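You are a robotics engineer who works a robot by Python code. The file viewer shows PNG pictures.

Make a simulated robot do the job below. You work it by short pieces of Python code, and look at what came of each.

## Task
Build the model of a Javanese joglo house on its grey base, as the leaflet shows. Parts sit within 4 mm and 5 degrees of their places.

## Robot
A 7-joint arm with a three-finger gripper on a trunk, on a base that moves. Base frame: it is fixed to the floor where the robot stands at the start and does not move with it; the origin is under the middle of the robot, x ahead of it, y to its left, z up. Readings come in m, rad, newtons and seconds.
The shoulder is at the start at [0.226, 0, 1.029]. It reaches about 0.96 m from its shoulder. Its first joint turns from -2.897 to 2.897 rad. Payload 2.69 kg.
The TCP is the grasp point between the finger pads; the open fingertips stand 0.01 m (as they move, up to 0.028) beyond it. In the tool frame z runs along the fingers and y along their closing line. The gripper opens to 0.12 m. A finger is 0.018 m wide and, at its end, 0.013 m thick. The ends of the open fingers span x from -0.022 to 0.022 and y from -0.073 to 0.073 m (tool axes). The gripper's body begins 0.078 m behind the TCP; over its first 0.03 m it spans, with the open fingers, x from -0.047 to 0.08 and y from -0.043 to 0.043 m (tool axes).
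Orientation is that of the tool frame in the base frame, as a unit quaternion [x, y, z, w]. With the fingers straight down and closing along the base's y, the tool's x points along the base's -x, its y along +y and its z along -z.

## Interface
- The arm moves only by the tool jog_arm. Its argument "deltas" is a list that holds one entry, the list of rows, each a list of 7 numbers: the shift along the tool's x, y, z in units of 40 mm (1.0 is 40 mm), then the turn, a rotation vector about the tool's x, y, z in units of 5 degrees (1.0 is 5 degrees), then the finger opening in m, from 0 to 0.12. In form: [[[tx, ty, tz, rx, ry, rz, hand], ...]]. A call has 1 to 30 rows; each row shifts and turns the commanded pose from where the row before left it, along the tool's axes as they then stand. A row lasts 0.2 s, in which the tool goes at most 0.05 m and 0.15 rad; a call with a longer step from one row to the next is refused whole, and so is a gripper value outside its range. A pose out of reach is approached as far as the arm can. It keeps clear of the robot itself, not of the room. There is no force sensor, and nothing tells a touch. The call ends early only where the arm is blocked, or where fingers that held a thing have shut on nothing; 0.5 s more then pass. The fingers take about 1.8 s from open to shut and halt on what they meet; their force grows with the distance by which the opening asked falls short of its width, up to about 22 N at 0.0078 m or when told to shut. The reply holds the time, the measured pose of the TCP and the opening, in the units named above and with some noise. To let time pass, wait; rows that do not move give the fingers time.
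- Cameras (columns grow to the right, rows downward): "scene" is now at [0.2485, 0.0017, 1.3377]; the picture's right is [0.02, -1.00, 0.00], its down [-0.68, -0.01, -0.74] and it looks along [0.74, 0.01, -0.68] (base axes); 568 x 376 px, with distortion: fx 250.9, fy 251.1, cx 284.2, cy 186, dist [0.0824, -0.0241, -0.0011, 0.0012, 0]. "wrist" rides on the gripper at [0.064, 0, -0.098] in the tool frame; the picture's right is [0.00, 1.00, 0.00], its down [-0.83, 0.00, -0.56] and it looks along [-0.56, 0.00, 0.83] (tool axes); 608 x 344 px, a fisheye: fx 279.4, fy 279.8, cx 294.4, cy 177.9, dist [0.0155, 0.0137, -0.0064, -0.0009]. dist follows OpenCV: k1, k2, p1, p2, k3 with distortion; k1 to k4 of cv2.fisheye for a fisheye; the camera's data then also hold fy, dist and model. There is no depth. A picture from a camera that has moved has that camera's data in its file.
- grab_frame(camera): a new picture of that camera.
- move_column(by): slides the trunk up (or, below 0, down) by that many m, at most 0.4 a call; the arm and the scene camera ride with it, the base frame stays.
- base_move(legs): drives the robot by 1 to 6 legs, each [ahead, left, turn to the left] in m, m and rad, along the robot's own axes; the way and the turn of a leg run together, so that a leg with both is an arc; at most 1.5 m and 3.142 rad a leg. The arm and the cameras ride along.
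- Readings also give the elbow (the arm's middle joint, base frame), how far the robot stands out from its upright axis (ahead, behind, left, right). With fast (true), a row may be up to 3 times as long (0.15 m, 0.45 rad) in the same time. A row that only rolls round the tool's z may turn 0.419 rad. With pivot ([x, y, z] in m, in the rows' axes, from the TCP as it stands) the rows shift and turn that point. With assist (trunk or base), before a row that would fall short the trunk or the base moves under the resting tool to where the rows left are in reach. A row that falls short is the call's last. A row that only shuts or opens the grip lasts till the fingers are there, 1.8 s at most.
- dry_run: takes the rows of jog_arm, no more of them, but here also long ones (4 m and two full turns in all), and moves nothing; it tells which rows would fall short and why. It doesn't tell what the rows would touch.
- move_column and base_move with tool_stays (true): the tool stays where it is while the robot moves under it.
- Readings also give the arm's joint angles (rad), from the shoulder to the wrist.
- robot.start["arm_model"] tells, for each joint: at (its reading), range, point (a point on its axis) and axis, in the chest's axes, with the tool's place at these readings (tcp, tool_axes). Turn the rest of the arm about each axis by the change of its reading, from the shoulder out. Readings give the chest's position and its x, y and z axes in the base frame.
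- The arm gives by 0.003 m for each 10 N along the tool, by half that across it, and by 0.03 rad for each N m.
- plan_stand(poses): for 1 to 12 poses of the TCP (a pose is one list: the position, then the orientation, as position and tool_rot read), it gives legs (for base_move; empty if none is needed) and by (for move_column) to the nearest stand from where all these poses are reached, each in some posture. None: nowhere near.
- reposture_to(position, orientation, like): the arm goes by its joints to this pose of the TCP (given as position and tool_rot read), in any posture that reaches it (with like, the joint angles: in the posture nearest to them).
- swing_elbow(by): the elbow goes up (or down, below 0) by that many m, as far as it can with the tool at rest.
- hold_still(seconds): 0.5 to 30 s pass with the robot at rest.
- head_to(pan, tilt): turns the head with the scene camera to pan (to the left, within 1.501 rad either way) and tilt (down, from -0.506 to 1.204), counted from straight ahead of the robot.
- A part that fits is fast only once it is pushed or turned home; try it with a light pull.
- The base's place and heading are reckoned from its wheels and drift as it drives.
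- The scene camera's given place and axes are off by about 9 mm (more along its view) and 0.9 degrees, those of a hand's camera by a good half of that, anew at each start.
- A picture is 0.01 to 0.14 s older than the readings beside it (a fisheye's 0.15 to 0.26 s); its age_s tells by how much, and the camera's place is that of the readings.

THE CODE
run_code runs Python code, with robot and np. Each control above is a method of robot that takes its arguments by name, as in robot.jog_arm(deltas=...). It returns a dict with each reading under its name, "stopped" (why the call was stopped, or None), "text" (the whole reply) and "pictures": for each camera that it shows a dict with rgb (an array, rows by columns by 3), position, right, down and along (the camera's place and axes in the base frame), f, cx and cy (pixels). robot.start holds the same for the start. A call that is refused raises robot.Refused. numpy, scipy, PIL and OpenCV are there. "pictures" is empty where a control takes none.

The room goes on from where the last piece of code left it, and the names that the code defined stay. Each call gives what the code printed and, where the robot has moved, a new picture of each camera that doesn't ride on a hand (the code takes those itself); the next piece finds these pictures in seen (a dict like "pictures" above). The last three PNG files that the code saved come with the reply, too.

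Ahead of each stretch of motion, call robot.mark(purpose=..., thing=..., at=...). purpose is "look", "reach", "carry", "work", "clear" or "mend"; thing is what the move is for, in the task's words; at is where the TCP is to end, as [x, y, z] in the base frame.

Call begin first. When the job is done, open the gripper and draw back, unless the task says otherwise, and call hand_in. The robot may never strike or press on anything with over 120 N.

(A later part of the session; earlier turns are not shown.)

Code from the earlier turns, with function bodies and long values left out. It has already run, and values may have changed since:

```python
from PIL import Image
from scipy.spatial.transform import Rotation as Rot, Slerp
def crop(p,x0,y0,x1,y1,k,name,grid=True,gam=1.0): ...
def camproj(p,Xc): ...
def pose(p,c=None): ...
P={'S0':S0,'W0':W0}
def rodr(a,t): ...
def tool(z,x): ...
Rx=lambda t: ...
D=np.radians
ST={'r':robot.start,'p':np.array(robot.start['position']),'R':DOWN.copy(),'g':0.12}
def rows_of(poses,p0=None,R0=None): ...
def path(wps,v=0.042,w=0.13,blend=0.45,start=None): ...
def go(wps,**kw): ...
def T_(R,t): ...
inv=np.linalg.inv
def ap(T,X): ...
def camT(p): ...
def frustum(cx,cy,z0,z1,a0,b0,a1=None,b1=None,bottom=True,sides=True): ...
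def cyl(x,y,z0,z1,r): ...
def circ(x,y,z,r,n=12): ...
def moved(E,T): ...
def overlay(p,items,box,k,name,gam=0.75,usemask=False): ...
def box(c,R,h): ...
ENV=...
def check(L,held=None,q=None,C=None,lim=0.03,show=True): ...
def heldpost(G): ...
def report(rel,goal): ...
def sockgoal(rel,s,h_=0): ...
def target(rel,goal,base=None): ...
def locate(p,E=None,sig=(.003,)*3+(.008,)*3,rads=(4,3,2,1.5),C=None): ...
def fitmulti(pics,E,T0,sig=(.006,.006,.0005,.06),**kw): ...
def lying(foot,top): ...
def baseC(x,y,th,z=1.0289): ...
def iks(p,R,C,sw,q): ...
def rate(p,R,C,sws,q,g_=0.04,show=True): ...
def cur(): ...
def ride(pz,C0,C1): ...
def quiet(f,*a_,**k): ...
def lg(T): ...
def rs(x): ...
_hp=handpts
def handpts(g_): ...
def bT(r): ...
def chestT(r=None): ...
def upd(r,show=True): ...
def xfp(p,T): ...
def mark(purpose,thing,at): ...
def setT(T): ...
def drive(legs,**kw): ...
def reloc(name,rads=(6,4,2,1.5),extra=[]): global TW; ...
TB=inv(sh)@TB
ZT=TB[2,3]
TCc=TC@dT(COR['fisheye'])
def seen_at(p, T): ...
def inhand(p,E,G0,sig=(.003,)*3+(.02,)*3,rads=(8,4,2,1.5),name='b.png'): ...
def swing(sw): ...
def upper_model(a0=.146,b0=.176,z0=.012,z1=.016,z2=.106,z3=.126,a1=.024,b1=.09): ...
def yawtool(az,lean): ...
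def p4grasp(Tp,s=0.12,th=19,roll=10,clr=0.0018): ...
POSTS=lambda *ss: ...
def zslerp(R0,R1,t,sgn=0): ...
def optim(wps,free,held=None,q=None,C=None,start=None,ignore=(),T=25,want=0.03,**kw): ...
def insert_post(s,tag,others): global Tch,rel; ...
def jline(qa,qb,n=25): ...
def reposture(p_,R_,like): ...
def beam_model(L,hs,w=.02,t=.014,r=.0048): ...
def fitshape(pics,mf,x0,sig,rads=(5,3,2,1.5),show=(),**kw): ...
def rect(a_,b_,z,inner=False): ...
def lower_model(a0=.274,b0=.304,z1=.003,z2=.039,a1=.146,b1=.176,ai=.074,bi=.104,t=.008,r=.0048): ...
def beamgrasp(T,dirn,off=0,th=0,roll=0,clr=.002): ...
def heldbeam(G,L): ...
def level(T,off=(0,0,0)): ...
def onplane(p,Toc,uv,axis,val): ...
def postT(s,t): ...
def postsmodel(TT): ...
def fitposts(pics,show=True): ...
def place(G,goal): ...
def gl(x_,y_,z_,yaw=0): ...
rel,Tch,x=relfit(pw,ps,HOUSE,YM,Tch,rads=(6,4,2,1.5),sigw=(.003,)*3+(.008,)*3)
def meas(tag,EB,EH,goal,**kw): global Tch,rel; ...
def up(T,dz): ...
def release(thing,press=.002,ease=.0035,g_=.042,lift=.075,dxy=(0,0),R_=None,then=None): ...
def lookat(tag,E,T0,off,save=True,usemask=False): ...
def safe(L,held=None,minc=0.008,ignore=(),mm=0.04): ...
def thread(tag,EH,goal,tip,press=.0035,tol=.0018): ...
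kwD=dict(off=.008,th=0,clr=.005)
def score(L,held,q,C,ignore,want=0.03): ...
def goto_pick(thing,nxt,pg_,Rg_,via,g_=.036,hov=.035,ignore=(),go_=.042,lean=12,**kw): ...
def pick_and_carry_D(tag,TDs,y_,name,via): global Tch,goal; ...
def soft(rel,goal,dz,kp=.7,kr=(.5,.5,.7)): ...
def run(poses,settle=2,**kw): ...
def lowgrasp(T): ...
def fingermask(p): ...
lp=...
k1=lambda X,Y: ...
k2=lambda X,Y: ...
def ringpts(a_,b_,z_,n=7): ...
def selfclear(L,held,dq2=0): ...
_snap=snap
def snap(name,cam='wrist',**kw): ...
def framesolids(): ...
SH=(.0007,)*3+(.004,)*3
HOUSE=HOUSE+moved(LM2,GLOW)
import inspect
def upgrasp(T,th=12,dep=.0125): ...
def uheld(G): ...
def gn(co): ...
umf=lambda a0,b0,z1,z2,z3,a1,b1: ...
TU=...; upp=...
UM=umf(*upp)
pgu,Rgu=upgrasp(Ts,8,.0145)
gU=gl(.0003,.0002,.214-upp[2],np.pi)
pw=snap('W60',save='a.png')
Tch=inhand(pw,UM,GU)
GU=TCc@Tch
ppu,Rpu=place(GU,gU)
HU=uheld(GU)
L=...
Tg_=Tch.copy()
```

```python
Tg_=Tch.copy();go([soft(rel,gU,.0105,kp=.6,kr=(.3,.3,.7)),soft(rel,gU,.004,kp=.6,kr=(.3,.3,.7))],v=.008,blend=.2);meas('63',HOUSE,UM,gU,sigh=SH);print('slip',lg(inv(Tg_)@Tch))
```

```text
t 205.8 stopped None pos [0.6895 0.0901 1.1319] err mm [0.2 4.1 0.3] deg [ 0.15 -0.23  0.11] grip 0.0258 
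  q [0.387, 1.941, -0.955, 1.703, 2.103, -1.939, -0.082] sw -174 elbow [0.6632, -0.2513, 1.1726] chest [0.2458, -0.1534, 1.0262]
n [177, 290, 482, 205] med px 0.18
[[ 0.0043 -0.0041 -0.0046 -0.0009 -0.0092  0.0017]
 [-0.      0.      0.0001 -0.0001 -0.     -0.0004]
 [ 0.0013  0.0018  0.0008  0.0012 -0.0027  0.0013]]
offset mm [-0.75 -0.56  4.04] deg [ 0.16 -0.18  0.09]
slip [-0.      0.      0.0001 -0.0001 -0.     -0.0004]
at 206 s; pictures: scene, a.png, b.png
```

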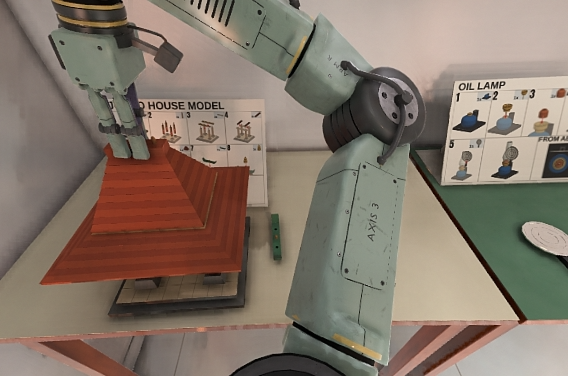

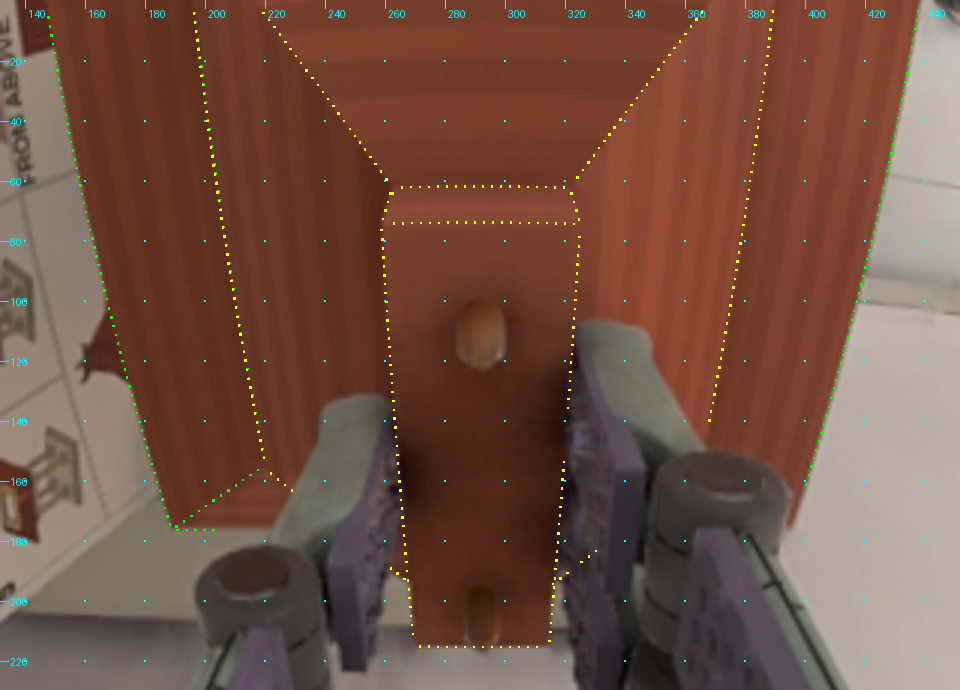

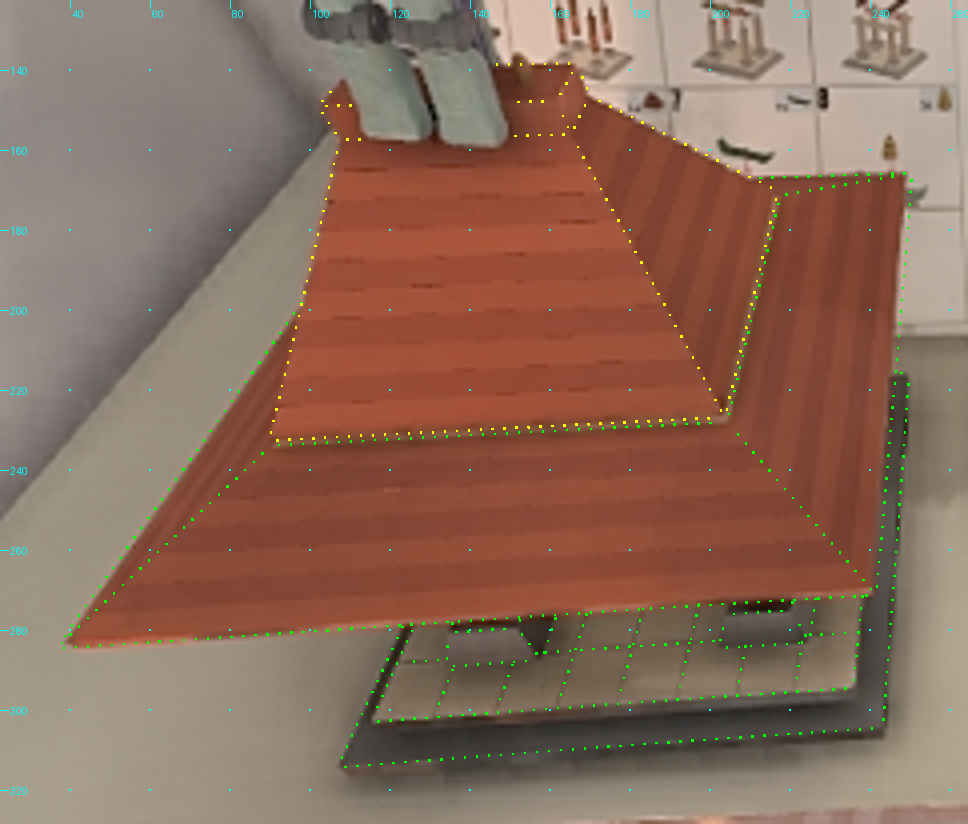

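```python
pt_=ST['p']+[.0003,-.0006,-.0075];mark('work','upper roof',pt_);run(path([(pt_,None,None)],v=.006),settle=3);meas('64',HOUSE,UM,gU,sigh=SH);print('slip',lg(inv(Tg_)@Tch))
crop(P['S64'],30,120,300,330,4,'c.png',grid=False)
```

```text
t 206.9 stopped None pos [0.6885 0.0891 1.1303] err mm [-1.1  3.7  6.2] deg [ 0.39 -0.3   0.11] grip 0.0258 
  q [0.391, 1.934, -0.951, 1.71, 2.1, -1.934, -0.079] sw -173 elbow [0.6596, -0.253, 1.1727] chest [0.2464, -0.1534, 1.0255]
n [178, 287, 478, 211] med px 0.20
[[ 0.0068 -0.0039 -0.005  -0.0001 -0.0165 -0.0062]
 [-0.0001  0.0002 -0.0001  0.0027  0.0013  0.0011]
 [ 0.0004  0.0004  0.0014 -0.0016 -0.0017  0.0009]]
offset mm [-1.26 -1.03  3.51] deg [ 0.31 -0.82  0.19]
slip [-0.0002  0.0003  0.      0.0026  0.0012  0.0007]
at 207 s; pictures: scene, a.png, b.png, c.png
```

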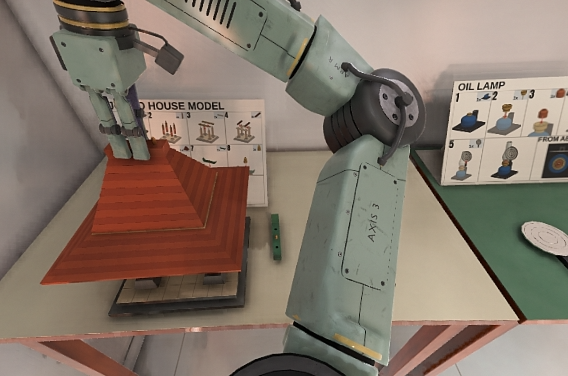

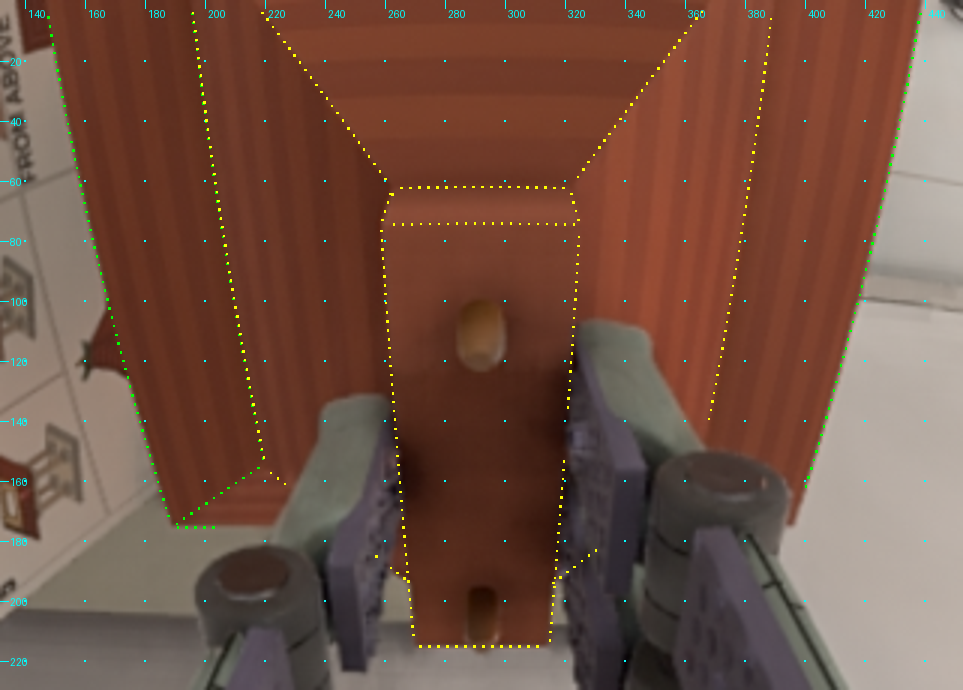

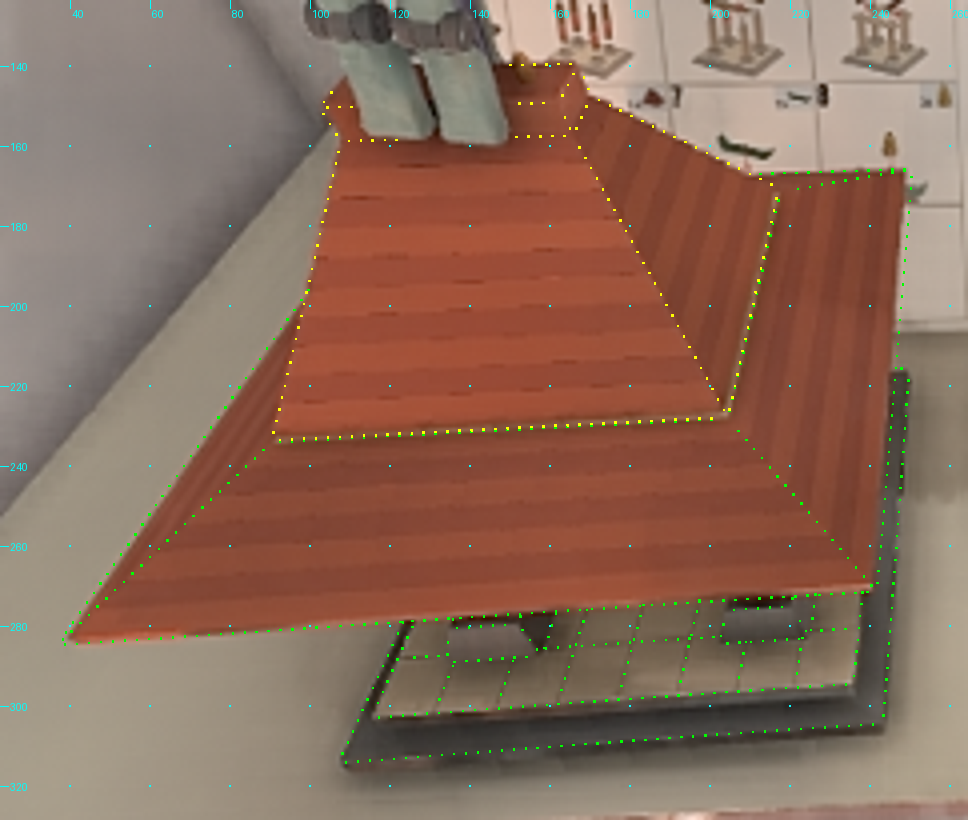

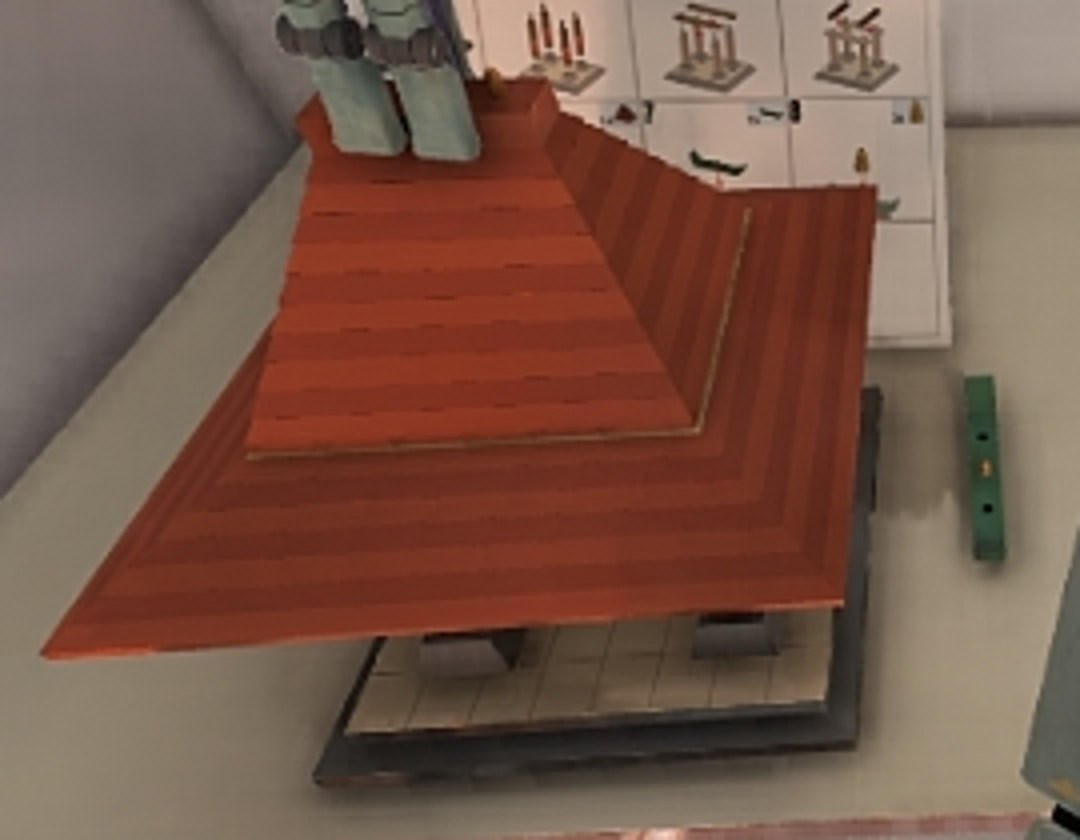

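```python
umf2=lambda a0,b0,z0,z1,z2,z3,a1,b1:upper_model(a0,b0,z0,z1,z2,z3,a1,b1)
for k_ in P:
    if k_[0]=='W' and k_[1:3].rstrip('abg').isdigit() and int(k_[1:3].rstrip('abg'))<50:
        C_=camT(P[k_]);uv_=camproj(P[k_],ap(inv(C_)@TU,np.array([[-.074,0,.01]])))[0]
        if 0<uv_[0]<608 and 0<uv_[1]<344:print(k_,np.round(C_[:3,3],3),np.round(uv_))
crop(P['W16'],235,250,345,300,10,'a.png',gam=.7);crop(P['S64'],160,205,230,245,14,'b.png',gam=.7);crop(P['W29'],250,70,370,105,9,'c.png',gam=.7)
print(TB[2,3],ZT,lp)
```

```text
W0 [0.415 0.187 1.132] [373. 183.]
W1 [0.529 0.051 1.067] [494. 123.]
W13 [0.662 0.313 1.113] [242.  63.]
W15 [1.038 0.432 0.922] [357. 260.]
W16 [1.036 0.434 0.883] [364. 285.]
W27 [ 1.01  -0.294  0.968] [270. 109.]
W28 [ 1.101 -0.257  0.883] [252. 137.]
W29 [ 0.642 -0.076  1.061] [312.  91.]
W30a [ 0.646 -0.077  1.046] [313.  86.]
W30b [ 0.642 -0.079  1.018] [315.  75.]
W31 [ 1.099 -0.154  0.92 ] [501. 306.]
W32 [ 1.103 -0.146  0.892] [511. 316.]
W33 [ 0.751 -0.023  1.123] [336. 168.]
W34 [ 0.749 -0.022  1.108] [337. 172.]
W35 [ 0.748 -0.022  1.096] [337. 180.]
W36 [ 0.75  -0.022  1.071] [340. 191.]
W37 [ 0.654 -0.162  1.146] [280. 207.]
W40 [0.641 0.001 1.135] [270. 216.]
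W41a [0.64  0.002 1.123] [269. 221.]
W41b [0.64  0.002 1.086] [267. 237.]
W44 [0.614 0.156 1.134] [412.  61.]
W45a [0.612 0.155 1.123] [415.  66.]
W45b [0.612 0.157 1.099] [422.  72.]
W47 [0.623 0.017 1.135] [495.  79.]
W48a [0.625 0.017 1.119] [498.  80.]
W48b [0.624 0.016 1.099] [510.  88.]
0.7777568696140336 0.7777568696140336 [0.2736 0.3057 0.0042 0.0405 0.1496 0.1798 0.0803 0.1102 0.0081 0.0048]
at 207 s; pictures: a.png, b.png, c.png
```

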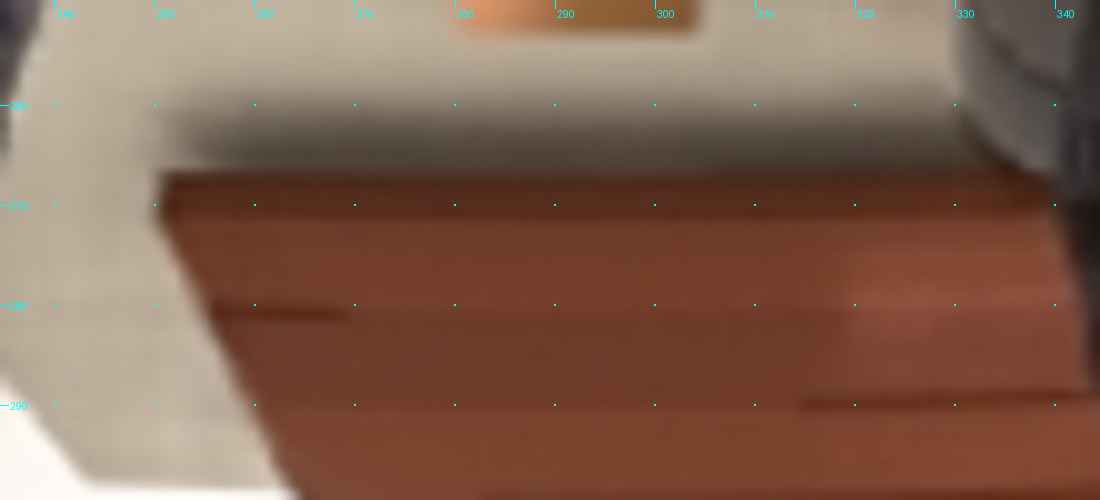

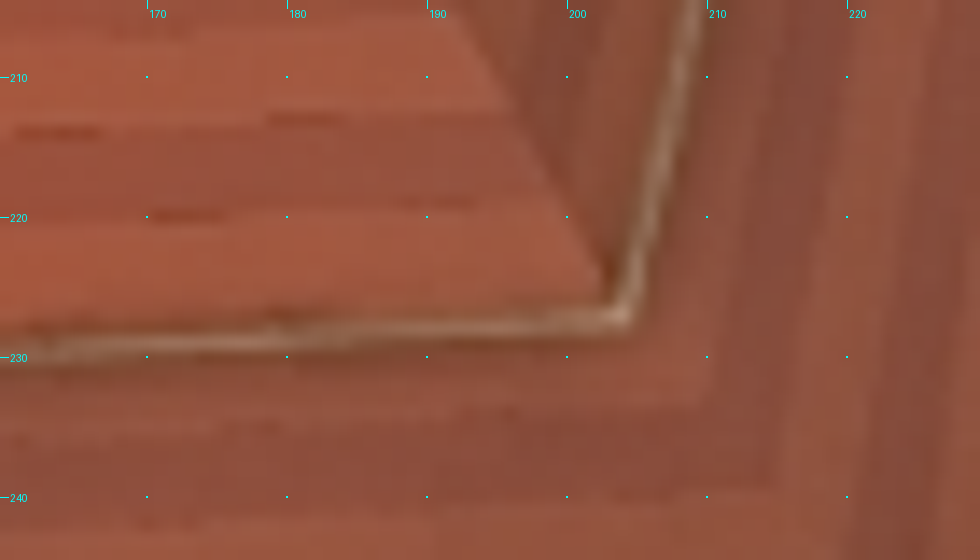

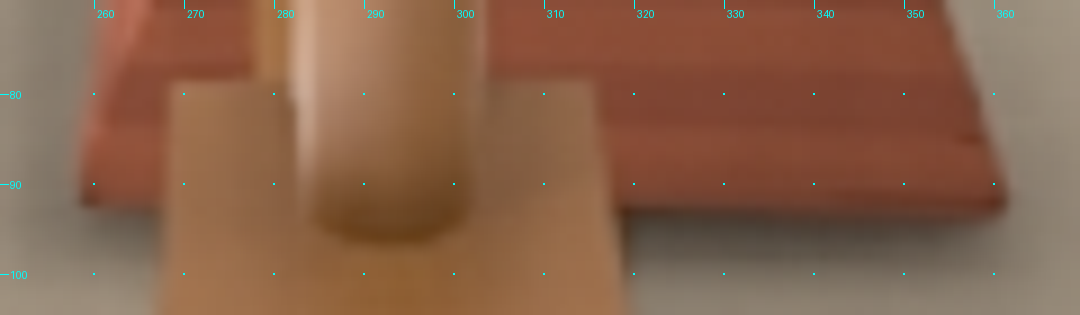

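```python
cR=np.array([.749,-.1155,.79]);tl=[]
for k_ in P:
    C_=camT(P[k_]);Qc=ap(inv(C_),np.array([cR+[dx,dx*.11+dy,dz] for dx in(-.075,.075) for dy in(-.012,.012) for dz in(-.013,.022)]));uv_=camproj(P[k_],Qc);H_,W_=P[k_]['rgb'].shape[:2]
    if (Qc[:,2]>0).all() and uv_.min()>-10 and uv_[:,0].max()<W_+10 and uv_[:,1].max()<H_+10 and k_[0]=='W': print(k_,np.round(C_[:3,3],3),np.round(uv_.min(0)),np.round(uv_.max(0)));tl.append((k_,uv_))
from PIL import ImageDraw
def sheet(tl,name,n=4,sz=300):
    im=Image.new('RGB',(n*sz,sz*((len(tl)+n-1)//n)))
    for i,(k_,uv_) in enumerate(tl):
        c_=(uv_.min(0)+uv_.max(0))/2;h_=(uv_.max(0)-uv_.min(0)).max()/2+4;t_=Image.fromarray((255*(P[k_]['rgb']/255.)**.7).astype(np.uint8)).crop(tuple(int(v) for v in(c_[0]-h_,c_[1]-h_,c_[0]+h_,c_[1]+h_))).resize((sz,sz),Image.BICUBIC);ImageDraw.Draw(t_).text((3,3),k_,fill=(0,255,255));im.paste(t_,(i%n*sz,i//n*sz))
    im.save(name)
sheet(tl,'a.png')
```

```text
W0 [0.415 0.187 1.132] [105. 187.] [156. 259.]
W1 [0.529 0.051 1.067] [134. 126.] [198. 230.]
W5 [0.742 0.118 1.054] [238. 134.] [364. 168.]
W6 [0.739 0.116 1.038] [236. 121.] [368. 156.]
W7 [0.738 0.116 1.013] [231. 107.] [371. 144.]
W8 [0.738 0.119 1.013] [233. 106.] [372. 143.]
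W9 [0.739 0.116 1.016] [232. 106.] [372. 143.]
W10 [0.739 0.116 1.018] [234. 108.] [372. 144.]
W11 [0.739 0.116 1.041] [236. 121.] [367. 156.]
W12 [0.739 0.118 1.014] [232. 106.] [371. 144.]
W15 [1.038 0.432 0.922] [546. 197.] [608. 253.]
W17 [0.732 0.255 1.088] [254.  87.] [348. 112.]
W18 [0.728 0.259 1.029] [249.  59.] [351.  86.]
W21 [1.062 0.47  0.911] [ 93. 306.] [154. 324.]
W22 [1.069 0.458 0.883] [ 89. 319.] [151. 338.]
W24 [0.626 0.246 1.07 ] [180.  83.] [275. 115.]
W25a [0.624 0.252 1.049] [177.  73.] [274. 104.]
W25b [0.624 0.251 1.023] [173.  61.] [273.  95.]
W44 [0.614 0.156 1.134] [77. 60.] [129. 162.]
W45a [0.612 0.155 1.123] [73. 65.] [127. 169.]
W45b [0.612 0.157 1.099] [62. 69.] [119. 178.]
W46 [ 0.654 -0.306  0.943] [ 51. 200.] [216. 277.]
W47g [ 0.653 -0.306  0.908] [ 27. 221.] [205. 313.]
W47 [0.623 0.017 1.135] [165.  50.] [209. 164.]
W48a [0.625 0.017 1.119] [155.  51.] [203. 169.]
W48b [0.624 0.016 1.099] [151.  56.] [202. 180.]
W49 [ 0.845 -0.453  0.968] [311. 293.] [429. 338.]
at 207 s; pictures: none, as the robot has not moved
```

```python
sel=[t_ for t_ in tl if t_[0] in('W5','W7','W17','W24','W44','W45b','W46','W47g','W47','W48b','W49','W1')]
sheet(sel[:6],'a.png',3,340);sheet(sel[6:],'b.png',3,340)
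```

```text
at 207 s; pictures: a.png, b.png
```

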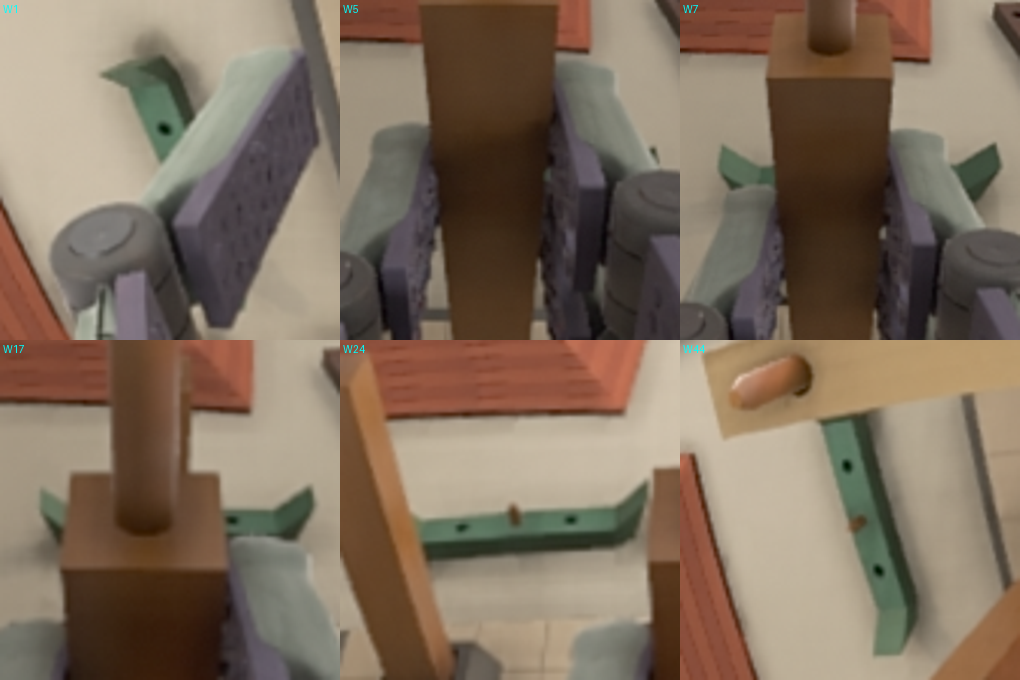

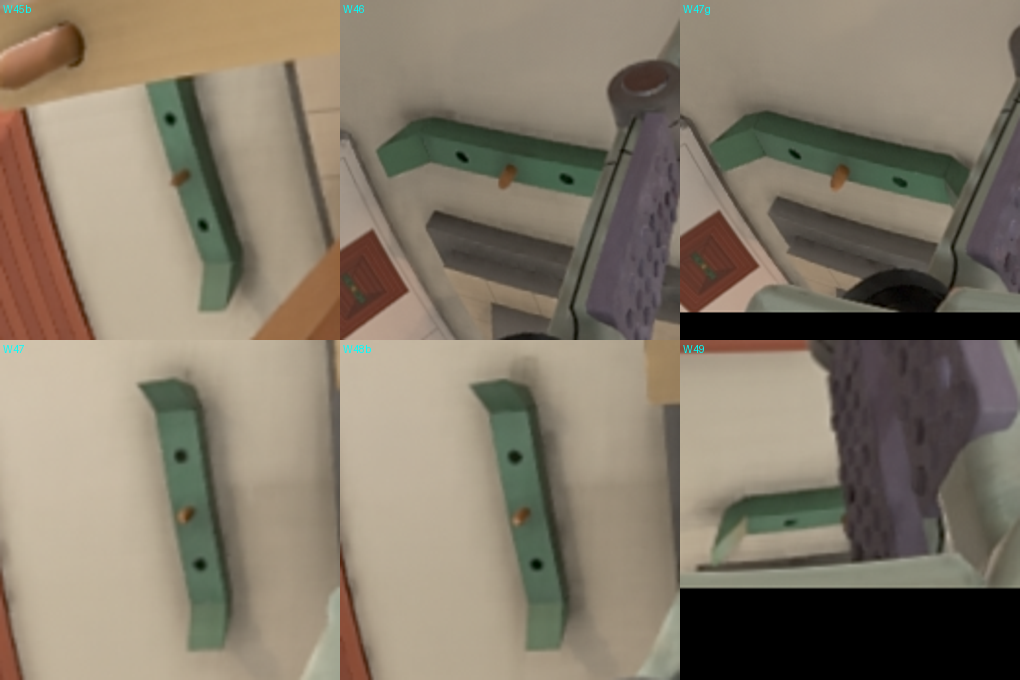

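```python
def prism(poly,wd,skip=()):
    poly=np.array(poly,float);n=len(poly);c_=poly.mean(0);N=[];E=[];ex=np.array([1.,0,0])
    for i in range(n):
        d_=poly[(i+1)%n]-poly[i];m=np.array([d_[1],-d_[0]]);m/=np.linalg.norm(m);m*=np.sign(m@(poly[i]-c_));N.append(np.r_[0,m])
    for i in range(n):
        E.append(('e',np.r_[-wd/2,poly[i]],np.r_[wd/2,poly[i]],[N[i],N[i-1]]))
        if i not in skip:
            for s_ in(-1,1):E.append(('e',np.r_[s_*wd/2,poly[i]],np.r_[s_*wd/2,poly[(i+1)%n]],[N[i],s_*ex]))
    return E+[('solid',np.array(N+[ex,-ex]),np.array([N[i][1:]@poly[i] for i in range(n)]+[wd/2,wd/2]),None)]
def ridge_model(wd=.02,h=.012,y1=.05,y0=.052,yt=.068,zt=.032,yk=.066,zk=.018,hp=.0275,hr=.003):
    E=prism([(-y0,0),(y0,0),(y1,h),(-y1,h)],wd,skip=(1,3))
    for s_ in(-1,1):E+=prism([(s_*y0,0),(s_*yk,zk),(s_*yt,zt),(s_*y1,h)],wd,skip=(3,))+circ(0,s_*hp,h,hr)
    return E+cyl(0,0,h,h+.007,.0028)
pk=['W47','W48b','W46','W47g','W24','W44','S56']
TR,rp=fitshape(pk,ridge_model,[.749,-.1155,.11-np.pi/2,.02,.012,.05,.052,.068,.032,.066,.018,.0275,.003],[.003,.003,.03]+[.002]*10,rads=(4,3,2,1.5),usemask=False,show=[(1,'a.png'),(3,'b.png'),(4,'c.png')]);RM=ridge_model(*rp)
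```

```text
n [102, 151, 176, 200, 106, 119, 60] med px 0.13
[ 0.7489 -0.1128 -1.4598  0.0196  0.0126  0.0494  0.0525  0.0674  0.029   0.0637  0.0162  0.0278  0.0032] 
 [0.0007 0.0007 0.0023 0.0001 0.0001 0.0002 0.0006 0.0002 0.0003 0.0006 0.0013 0.0001 0.0001]
at 207 s; pictures: a.png, b.png, c.png
```

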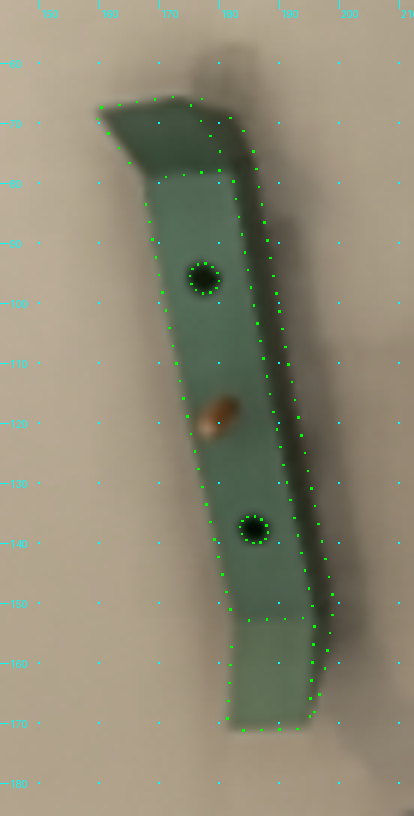

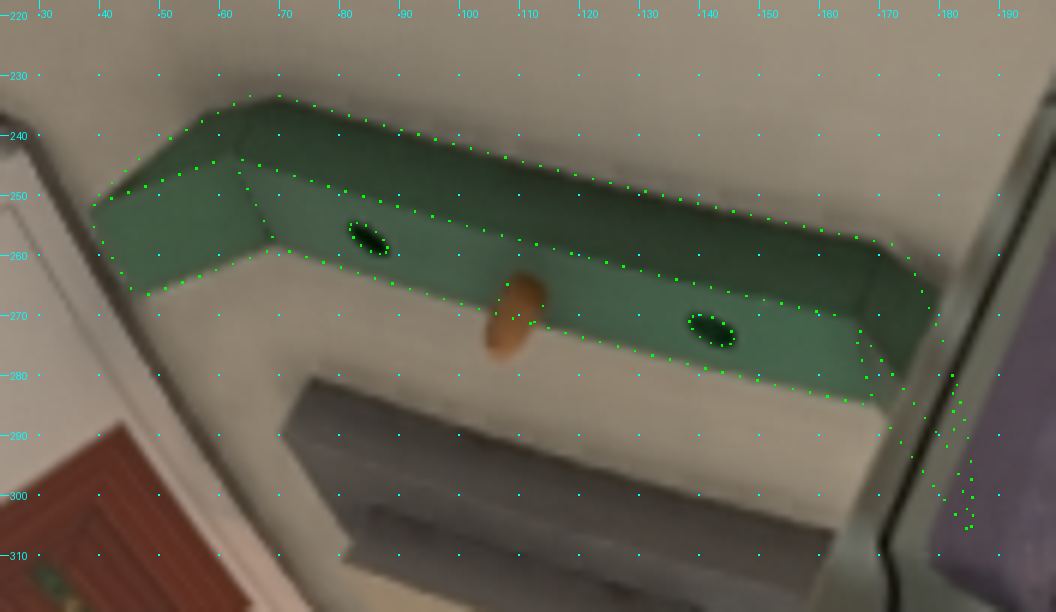

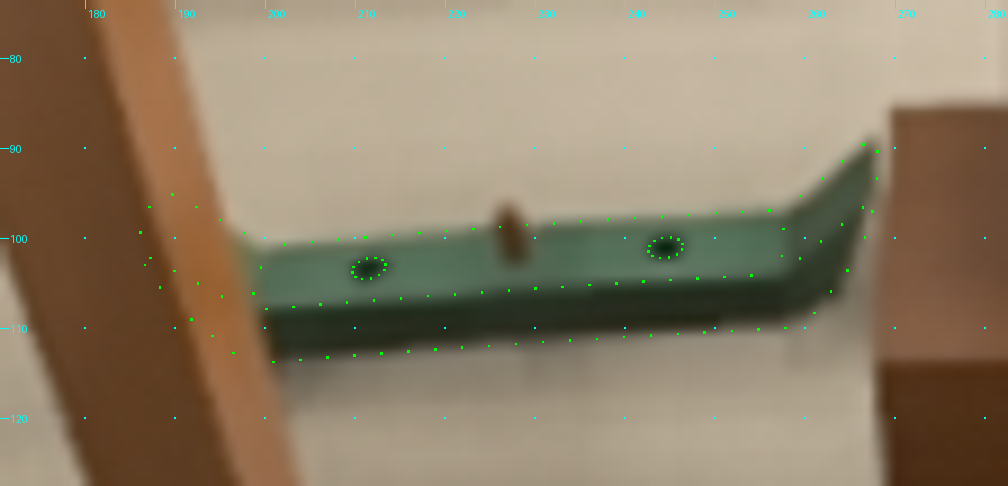

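```python
TR,rp=fitshape(pk,ridge_model,[.7489,-.1128,-1.4598,.0196,.0124,.0495,.05,.0674,.029,.060,.005,.0278,.0032],[.003,.003,.03]+[.002]*10,rads=(3,2,1.5),usemask=False,show=[(3,'b.png')]);RM=ridge_model(*rp)
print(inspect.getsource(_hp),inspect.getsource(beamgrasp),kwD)
for k_ in P:
    if k_[0]=='S' and 'r' in P[k_]:
        r_=P[k_]['r'];Tt=T_(Rot.from_quat(r_['tool_rot']).as_matrix(),r_['position']);e_=ap(inv(Tt),np.array(P[k_]['position']));print(k_,np.round(e_,2),end=' | ')
print(P['S64'].keys());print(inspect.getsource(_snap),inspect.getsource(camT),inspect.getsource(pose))
```

```text
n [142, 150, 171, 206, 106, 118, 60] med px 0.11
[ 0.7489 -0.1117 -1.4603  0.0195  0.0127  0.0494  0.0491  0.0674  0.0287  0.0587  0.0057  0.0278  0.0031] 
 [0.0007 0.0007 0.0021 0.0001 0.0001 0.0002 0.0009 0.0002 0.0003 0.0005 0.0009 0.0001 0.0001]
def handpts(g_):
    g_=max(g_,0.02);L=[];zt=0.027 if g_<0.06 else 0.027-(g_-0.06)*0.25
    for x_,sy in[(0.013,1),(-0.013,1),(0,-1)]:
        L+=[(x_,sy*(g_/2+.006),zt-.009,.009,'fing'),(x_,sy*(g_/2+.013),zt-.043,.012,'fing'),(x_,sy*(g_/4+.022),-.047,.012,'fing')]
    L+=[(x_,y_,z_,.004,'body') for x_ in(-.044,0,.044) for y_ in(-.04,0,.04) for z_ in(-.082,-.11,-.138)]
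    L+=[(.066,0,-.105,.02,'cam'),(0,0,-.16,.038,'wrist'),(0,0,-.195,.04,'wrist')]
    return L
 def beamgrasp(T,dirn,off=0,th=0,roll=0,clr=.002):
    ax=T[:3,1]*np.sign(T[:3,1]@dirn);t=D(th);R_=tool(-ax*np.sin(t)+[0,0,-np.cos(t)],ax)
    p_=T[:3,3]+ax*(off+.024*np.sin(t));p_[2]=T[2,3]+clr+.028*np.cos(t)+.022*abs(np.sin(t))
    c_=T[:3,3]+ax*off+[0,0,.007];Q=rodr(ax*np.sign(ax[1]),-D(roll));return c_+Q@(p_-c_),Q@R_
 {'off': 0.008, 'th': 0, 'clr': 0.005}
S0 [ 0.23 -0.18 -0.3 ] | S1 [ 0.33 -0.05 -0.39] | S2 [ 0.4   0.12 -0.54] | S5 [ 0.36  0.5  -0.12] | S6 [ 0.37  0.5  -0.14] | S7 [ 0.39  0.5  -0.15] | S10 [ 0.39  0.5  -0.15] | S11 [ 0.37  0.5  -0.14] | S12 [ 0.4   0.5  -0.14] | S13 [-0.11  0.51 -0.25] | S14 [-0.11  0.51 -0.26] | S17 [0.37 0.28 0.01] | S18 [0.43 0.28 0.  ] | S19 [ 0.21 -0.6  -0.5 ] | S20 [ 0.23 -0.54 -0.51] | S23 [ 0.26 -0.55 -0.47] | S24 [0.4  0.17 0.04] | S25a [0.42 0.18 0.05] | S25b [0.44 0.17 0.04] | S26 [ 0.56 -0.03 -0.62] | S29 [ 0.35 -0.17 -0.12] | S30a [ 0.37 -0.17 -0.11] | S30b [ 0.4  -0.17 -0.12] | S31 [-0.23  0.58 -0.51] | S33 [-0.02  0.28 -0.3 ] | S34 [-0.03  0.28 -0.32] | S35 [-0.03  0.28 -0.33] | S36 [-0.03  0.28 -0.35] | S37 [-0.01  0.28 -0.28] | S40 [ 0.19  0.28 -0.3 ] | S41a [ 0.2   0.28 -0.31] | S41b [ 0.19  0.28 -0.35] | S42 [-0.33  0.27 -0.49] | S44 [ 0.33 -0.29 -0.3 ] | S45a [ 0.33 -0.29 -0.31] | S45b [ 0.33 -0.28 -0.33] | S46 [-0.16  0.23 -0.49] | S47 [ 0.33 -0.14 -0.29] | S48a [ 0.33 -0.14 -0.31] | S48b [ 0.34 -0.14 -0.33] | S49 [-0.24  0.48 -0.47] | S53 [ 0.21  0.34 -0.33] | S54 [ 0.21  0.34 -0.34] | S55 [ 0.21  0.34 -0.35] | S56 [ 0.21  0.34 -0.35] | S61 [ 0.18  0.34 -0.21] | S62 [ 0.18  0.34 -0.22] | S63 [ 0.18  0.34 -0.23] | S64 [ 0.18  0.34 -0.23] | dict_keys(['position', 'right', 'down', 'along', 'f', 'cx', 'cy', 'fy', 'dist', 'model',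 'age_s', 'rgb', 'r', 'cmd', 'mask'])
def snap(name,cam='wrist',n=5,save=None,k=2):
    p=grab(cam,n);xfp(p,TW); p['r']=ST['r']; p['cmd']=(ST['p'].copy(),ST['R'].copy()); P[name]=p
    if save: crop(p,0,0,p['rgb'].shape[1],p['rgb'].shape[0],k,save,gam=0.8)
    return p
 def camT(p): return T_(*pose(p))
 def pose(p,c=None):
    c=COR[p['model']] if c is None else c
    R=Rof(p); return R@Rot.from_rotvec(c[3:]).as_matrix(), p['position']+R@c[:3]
at 207 s; pictures: b.png
```

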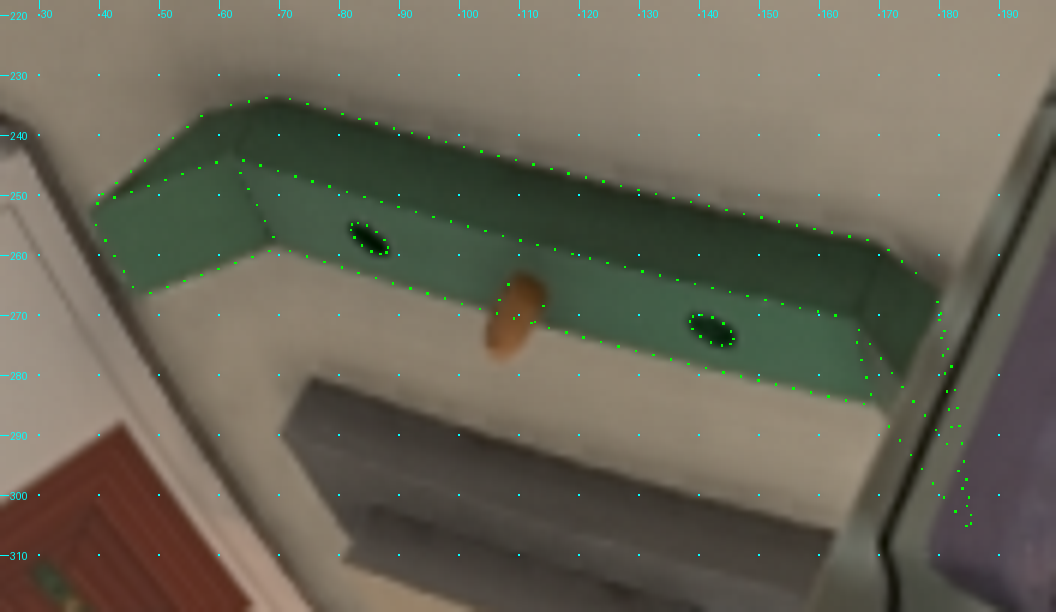

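```python
HB=frustum(0,0,-.142,-.078,.094,.086)
for k_,nm in(('S1','a.png'),('S48b','b.png'),('S25b','c.png')):
    p_=P[k_];Tt=T_(p_['cmd'][1],p_['cmd'][0]);Tco=inv(camT(p_))@Tt;uv_=camproj(p_,ap(Tco,np.array([[0,0,-.11]])))[0].astype(int)
    overlay(p_,[(HB,Tco)],(max(0,uv_[0]-70),max(0,uv_[1]-85),min(568,uv_[0]+70),min(376,uv_[1]+70)),5,nm)
```

```text
at 207 s; pictures: a.png, b.png, c.png
```

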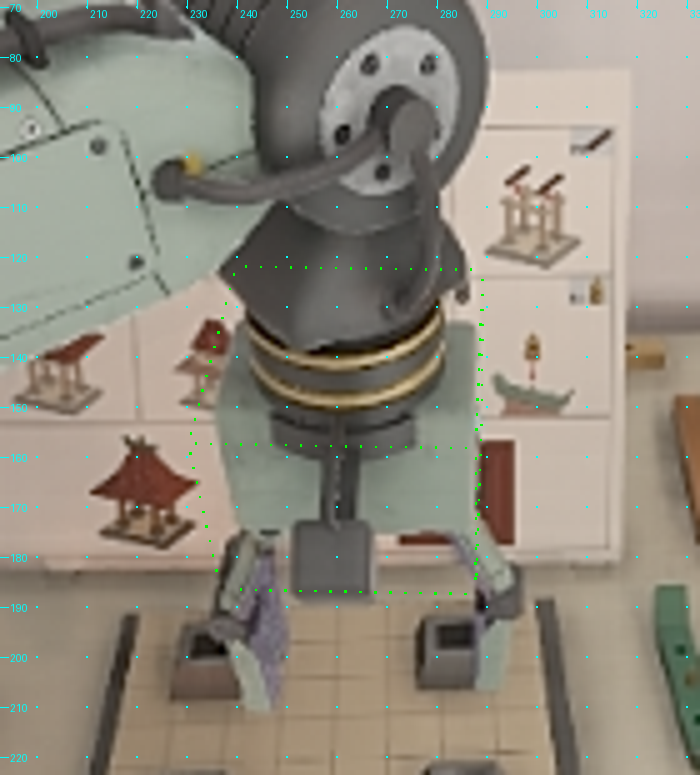

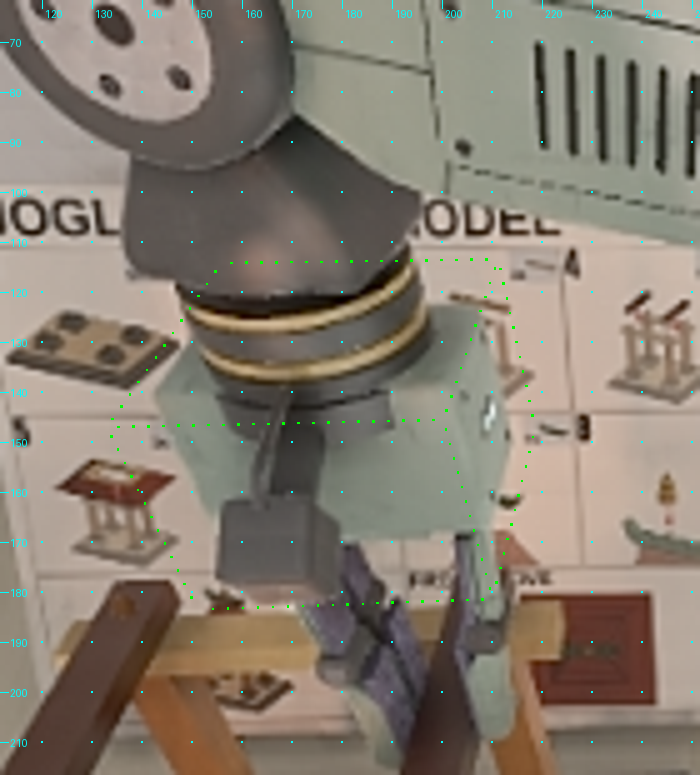

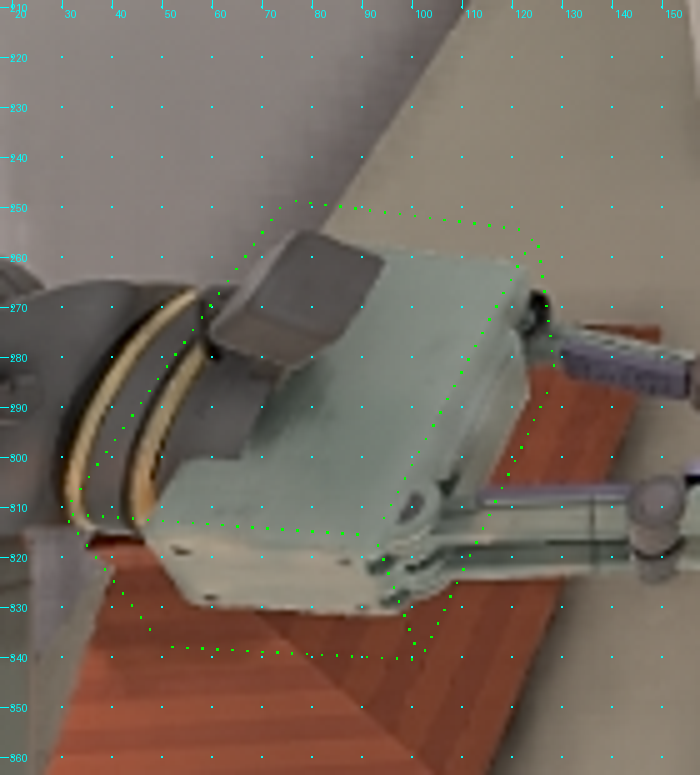

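```python
GUP=gl(.0,.0,.2072,np.pi)
UMP=UM+cyl(0,.0278,upp[4],upp[4]+.007,.0028)+cyl(0,-.0278,upp[4],upp[4]+.007,.0028)
HOUSE0=HOUSE;HOUSE=HOUSE0+moved(UMP,GUP)
for i_,(za,zb) in enumerate([(.008,.035),(.035,.06),(.06,.085),(.085,.1124),(.1124,.138)]):
    fr=np.clip((za-upp[2])/(upp[3]-upp[2]),0,1);ENV['up%d'%i_]=box(ap(TB@GUP,[0,0,(za+zb)/2]),TB[:3,:3],[(upp[0]+(upp[5]-upp[0])*fr)/2,(upp[1]+(upp[6]-upp[1])*fr)/2,(zb-za)/2])
def tips(g_): return np.array([(x_,y_,.0305) for x_ in(-.022,.022) for y_ in(g_/2,g_/2+.013)]+[(x_,-y_,.0305) for x_ in(-.009,.009) for y_ in(g_/2,g_/2+.013)])
def ridgegrasp(T,th=8,roll=3.5,clr=.0022):
    ax=T[:3,1]*np.sign(-T[0,1]);t=D(th);R_=rodr(-ax,D(roll))@tool(-ax*np.sin(t)+[0,0,-np.cos(t)],ax);p_=T[:3,3]+[0,0,.009]-R_[:,2]*.026
    p_[2]=T[2,3]+clr-min((tips(g_)@R_.T)[:,2].min() for g_ in(.02,.034));return p_,R_
gR=gl(0,0,.2072+upp[4],0)
p1=ST['p']+[0,0,.006];R0=ST['R'].copy()
for th in(6,9,12):
    pgr,Rgr=ridgegrasp(TR,th);G_=inv(T_(Rgr,pgr))@TR;G_=T_(Rx(0),[0,0,0])@G_;pp_,Rp_=place(G_,gR);print('== th',th,pgr,Rgr[:,2],pp_,np.degrees(np.arctan2(Rp_[1,0],Rp_[0,0])))
    L=path([(p1+[0,-.005,.055],R0,.046),([.74,-.15,1.17],rodr([0,-1,0],D(6))@zslerp(R0,Rgr,.6),.036),(pgr-Rgr[:,2]*.16+[0,-.02,0],Rgr,.036),(pgr-Rgr[:,2]*.035,Rgr,.036)],start=(p1,R0,.046))
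    q=check(L,lim=.035);q=check(path([(pgr,Rgr,.036)],start=L[-1]),q=q,lim=.035)
    Rl=yawtool(274.5,th);rate(pp_+[0,0,.035],Rl,chestT(),(170,178,186),ST['r']['joint angles'])
    print(robot.dry_run(deltas=[rows_of(L[:30])])['text'])
```

```text
== th 6 [ 0.7463 -0.1136  0.813 ] [ 0.0972  0.0719 -0.9927] [0.6906 0.086  1.1481] -85.82562077471404
rows 18 ikerr 0.0001 q [ 1.07  1.63 -1.44  2.24  1.64 -1.54  1.07] swiv -180 margin [1.74 0.16 1.13 0.33 0.71 0.   1.94] maxdq 0.14 
    {'up3/fing': (19, 0), 'up4/fing': (7, 0), 'lo0/fing': (26, 15), 'lo0/body': (17, 17), 'lo1/body': (30, 17), 'ridge/fing': (14, 17)}
rows 3 ikerr 0.0000 q [ 1.06  1.59 -1.52  2.24  1.56 -1.49  1.07] swiv -180 margin [1.8  0.54 1.05 0.33 1.24 0.48 1.93] maxdq 0.04 
    {'table/fing': (7, 2), 'ridge/fing': (0, 2), 'lo0/body': (16, 0), 'lo0/wrist': (25, 2), 'lo1/body': (31, 1)}
   sw 170 [ 0.45  2.19 -1.06  1.55  2.28 -1.89 -0.23] margin -0.03 j2 None 80
   sw 178 [ 0.39  2.11 -1.    1.55  2.2  -1.97 -0.17] margin 0.04 j6 None 80
   sw 186 [ 0.33  2.03 -0.93  1.55  2.13 -2.05 -0.11] margin -0.04 j6 None 80
every row is in reach
== th 9 [ 0.745  -0.1137  0.8133] [ 0.1488  0.0772 -0.9858] [0.6907 0.0847 1.1483] -86.01197331784685
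rows 18 ikerr 0.0001 q [ 1.09  1.6  -1.42  2.29  1.58 -1.54  1.09] swiv -178 margin [1.72 0.16 1.15 0.28 0.72 0.   1.91] maxdq 0.14 
    {'up3/fing': (19, 0), 'up4/fing': (7, 0), 'lo0/fing': (26, 15), 'lo0/body': (17, 17), 'lo1/body': (31, 17), 'ridge/fing': (15, 17)}
rows 3 ikerr 0.0000 q [ 1.08  1.56 -1.51  2.28  1.49 -1.5   1.09] swiv -178 margin [1.77 0.57 1.06 0.28 1.3  0.48 1.91] maxdq 0.04 
    {'table/fing': (7, 2), 'ridge/fing': (0, 2), 'lo0/body': (16, 0), 'lo0/wrist': (25, 2), 'lo1/body': (31, 2)}
   sw 170 [ 0.5   2.19 -1.05  1.57  2.3  -1.84 -0.25] margin -0.03 j2 None 80
   sw 178 [ 0.44  2.11 -0.99  1.57  2.22 -1.91 -0.18] margin 0.06 j2 None 80
   sw 186 [ 0.37  2.03 -0.92  1.57  2.15 -1.99 -0.12] margin 0.01 j6 None 80
every row is in reach
== th 12 [ 0.7437 -0.1139  0.8137] [ 0.2001  0.0823 -0.9763] [0.6908 0.0833 1.1487] -86.20143338359
rows 18 ikerr 0.0001 q [ 1.11  1.58 -1.41  2.34  1.53 -1.54  1.12] swiv -177 margin [1.69 0.16 1.15 0.23 0.72 0.   1.89] maxdq 0.14 
    {'up3/fing': (19, 0), 'up4/fing': (7, 0), 'lo0/fing': (26, 15), 'lo0/body': (18, 17), 'lo1/body': (31, 17), 'ridge/fing': (15, 17)}
rows 3 ikerr 0.0000 q [ 1.1   1.54 -1.5   2.32  1.43 -1.5   1.12] swiv -177 margin [1.75 0.6  1.06 0.23 1.36 0.48 1.89] maxdq 0.05 
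    {'table/fing': (8, 2), 'ridge/fing': (0, 2), 'lo0/body': (17, 0), 'lo0/wrist': (25, 2), 'lo1/body': (31, 2)}
   sw 170 [ 0.55  2.19 -1.04  1.59  2.33 -1.78 -0.26] margin -0.02 j2 None 80
   sw 178 [ 0.48  2.1  -0.98  1.59  2.25 -1.86 -0.19] margin 0.06 j2 None 80
   sw 186 [ 0.42  2.02 -0.91  1.59  2.17 -1.94 -0.13] margin 0.07 j6 None 80
every row is in reach
at 207 s; pictures: scene
```

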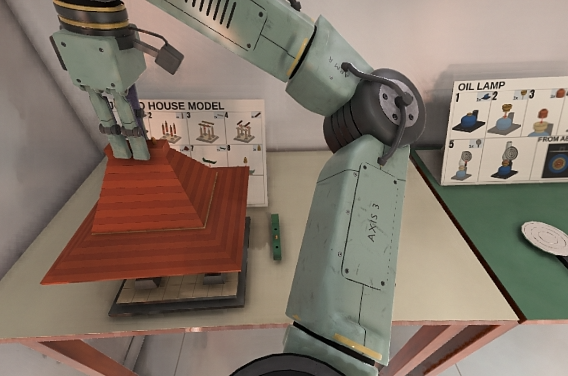

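```python
pgr,Rgr=ridgegrasp(TR,8)
p1=ST['p']+[0,.001,.006];R0=ST['R'].copy()
L=path([(p1+[0,-.005,.056],R0,.046),([.74,-.16,1.17],rodr([0,-1,0],D(6))@zslerp(R0,Rgr,.6),.036),(pgr-Rgr[:,2]*.16+[0,-.025,0],Rgr,.036),(pgr-Rgr[:,2]*.035+[0,-.002,0],Rgr,.036)],start=(p1,R0,.046))
safe(L,ignore=('up4/fing',),mm=-1);print(np.round([l[0] for l in L[:5]],3))
mark('clear','upper roof',p1);run([(p1,R0,0),(p1,R0,.046)]);mark('reach','ridge piece',pgr);run(L)
Ts=lookat('65',RM,TR,(0,0,.012));pgr,Rgr=ridgegrasp(Ts,8);print(pgr-ST['p']);check(path([(pgr,Rgr,.034)]),lim=.035);ps=snap('S65','scene');crop(ps,20,90,340,330,3,'c.png')
```

```text
rows 18 ikerr 0.0001 q [ 1.09  1.61 -1.43  2.27  1.6  -1.54  1.08] swiv -179 margin [1.71 0.16 1.14 0.29 0.71 0.   1.92] maxdq 0.14 
    {'up3/fing': (19, 0), 'up4/fing': (7, 0), 'lo0/fing': (29, 15), 'lo0/body': (19, 17), 'ridge/fing': (15, 17)}
[[ 0.69   0.085  1.145]
 [ 0.691  0.076  1.171]
 [ 0.698  0.042  1.18 ]
 [ 0.705  0.009  1.18 ]
 [ 0.712 -0.024  1.179]]
t 207.9 stopped None pos [0.6904 0.0888 1.1294] err mm [ 0.8  2.4 -0.7] deg [-0.09 -0.33  0.11] grip 0.0459 
  q [0.386, 1.937, -0.956, 1.705, 2.098, -1.939, -0.079] sw -174 elbow [0.6667, -0.2484, 1.1751] chest [0.2466, -0.1525, 1.0254]
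t 212.0 stopped None pos [ 0.7416 -0.1161  0.8479] err mm [0.7 2.2 0.1] deg [-0.27 -0.14  0.2 ] grip 0.0353 
  q [1.094, 1.696, -1.461, 2.274, 1.641, -1.457, 1.079] sw 176 elbow [0.5406, -0.4537, 1.0748] chest [0.2465, -0.1526, 1.0249]
n [208] med px 0.28
d [-0.0005 -0.0026  0.0011  0.0002] sd [0.0001 0.     0.0002 0.0011]
n [206] med px 0.24
inhand [ 0.     -0.0002  0.0002 -0.0012 -0.0009  0.0001] [0.0001 0.0002 0.0004 0.0041 0.0045 0.0012]
seen [ 0.7475 -0.1156  0.7791  0.      0.     -1.4641] moved [-0.0013 -0.0038  0.0014  0.      0.     -0.0038]
[ 0.0033  0.0008 -0.0332]
rows 3 ikerr 0.0000 q [ 1.09  1.66 -1.54  2.27  1.56 -1.42  1.08] swiv 176 margin [1.76 0.48 1.02 0.29 1.24 0.56 1.92] maxdq 0.04 
    {'table/fing': (8, 2), 'ridge/fing': (1, 2), 'lo0/body': (19, 0), 'lo0/wrist': (29, 2), 'lo1/body': (33, 0)}
at 212 s; pictures: scene, a.png, b.png, c.png
```

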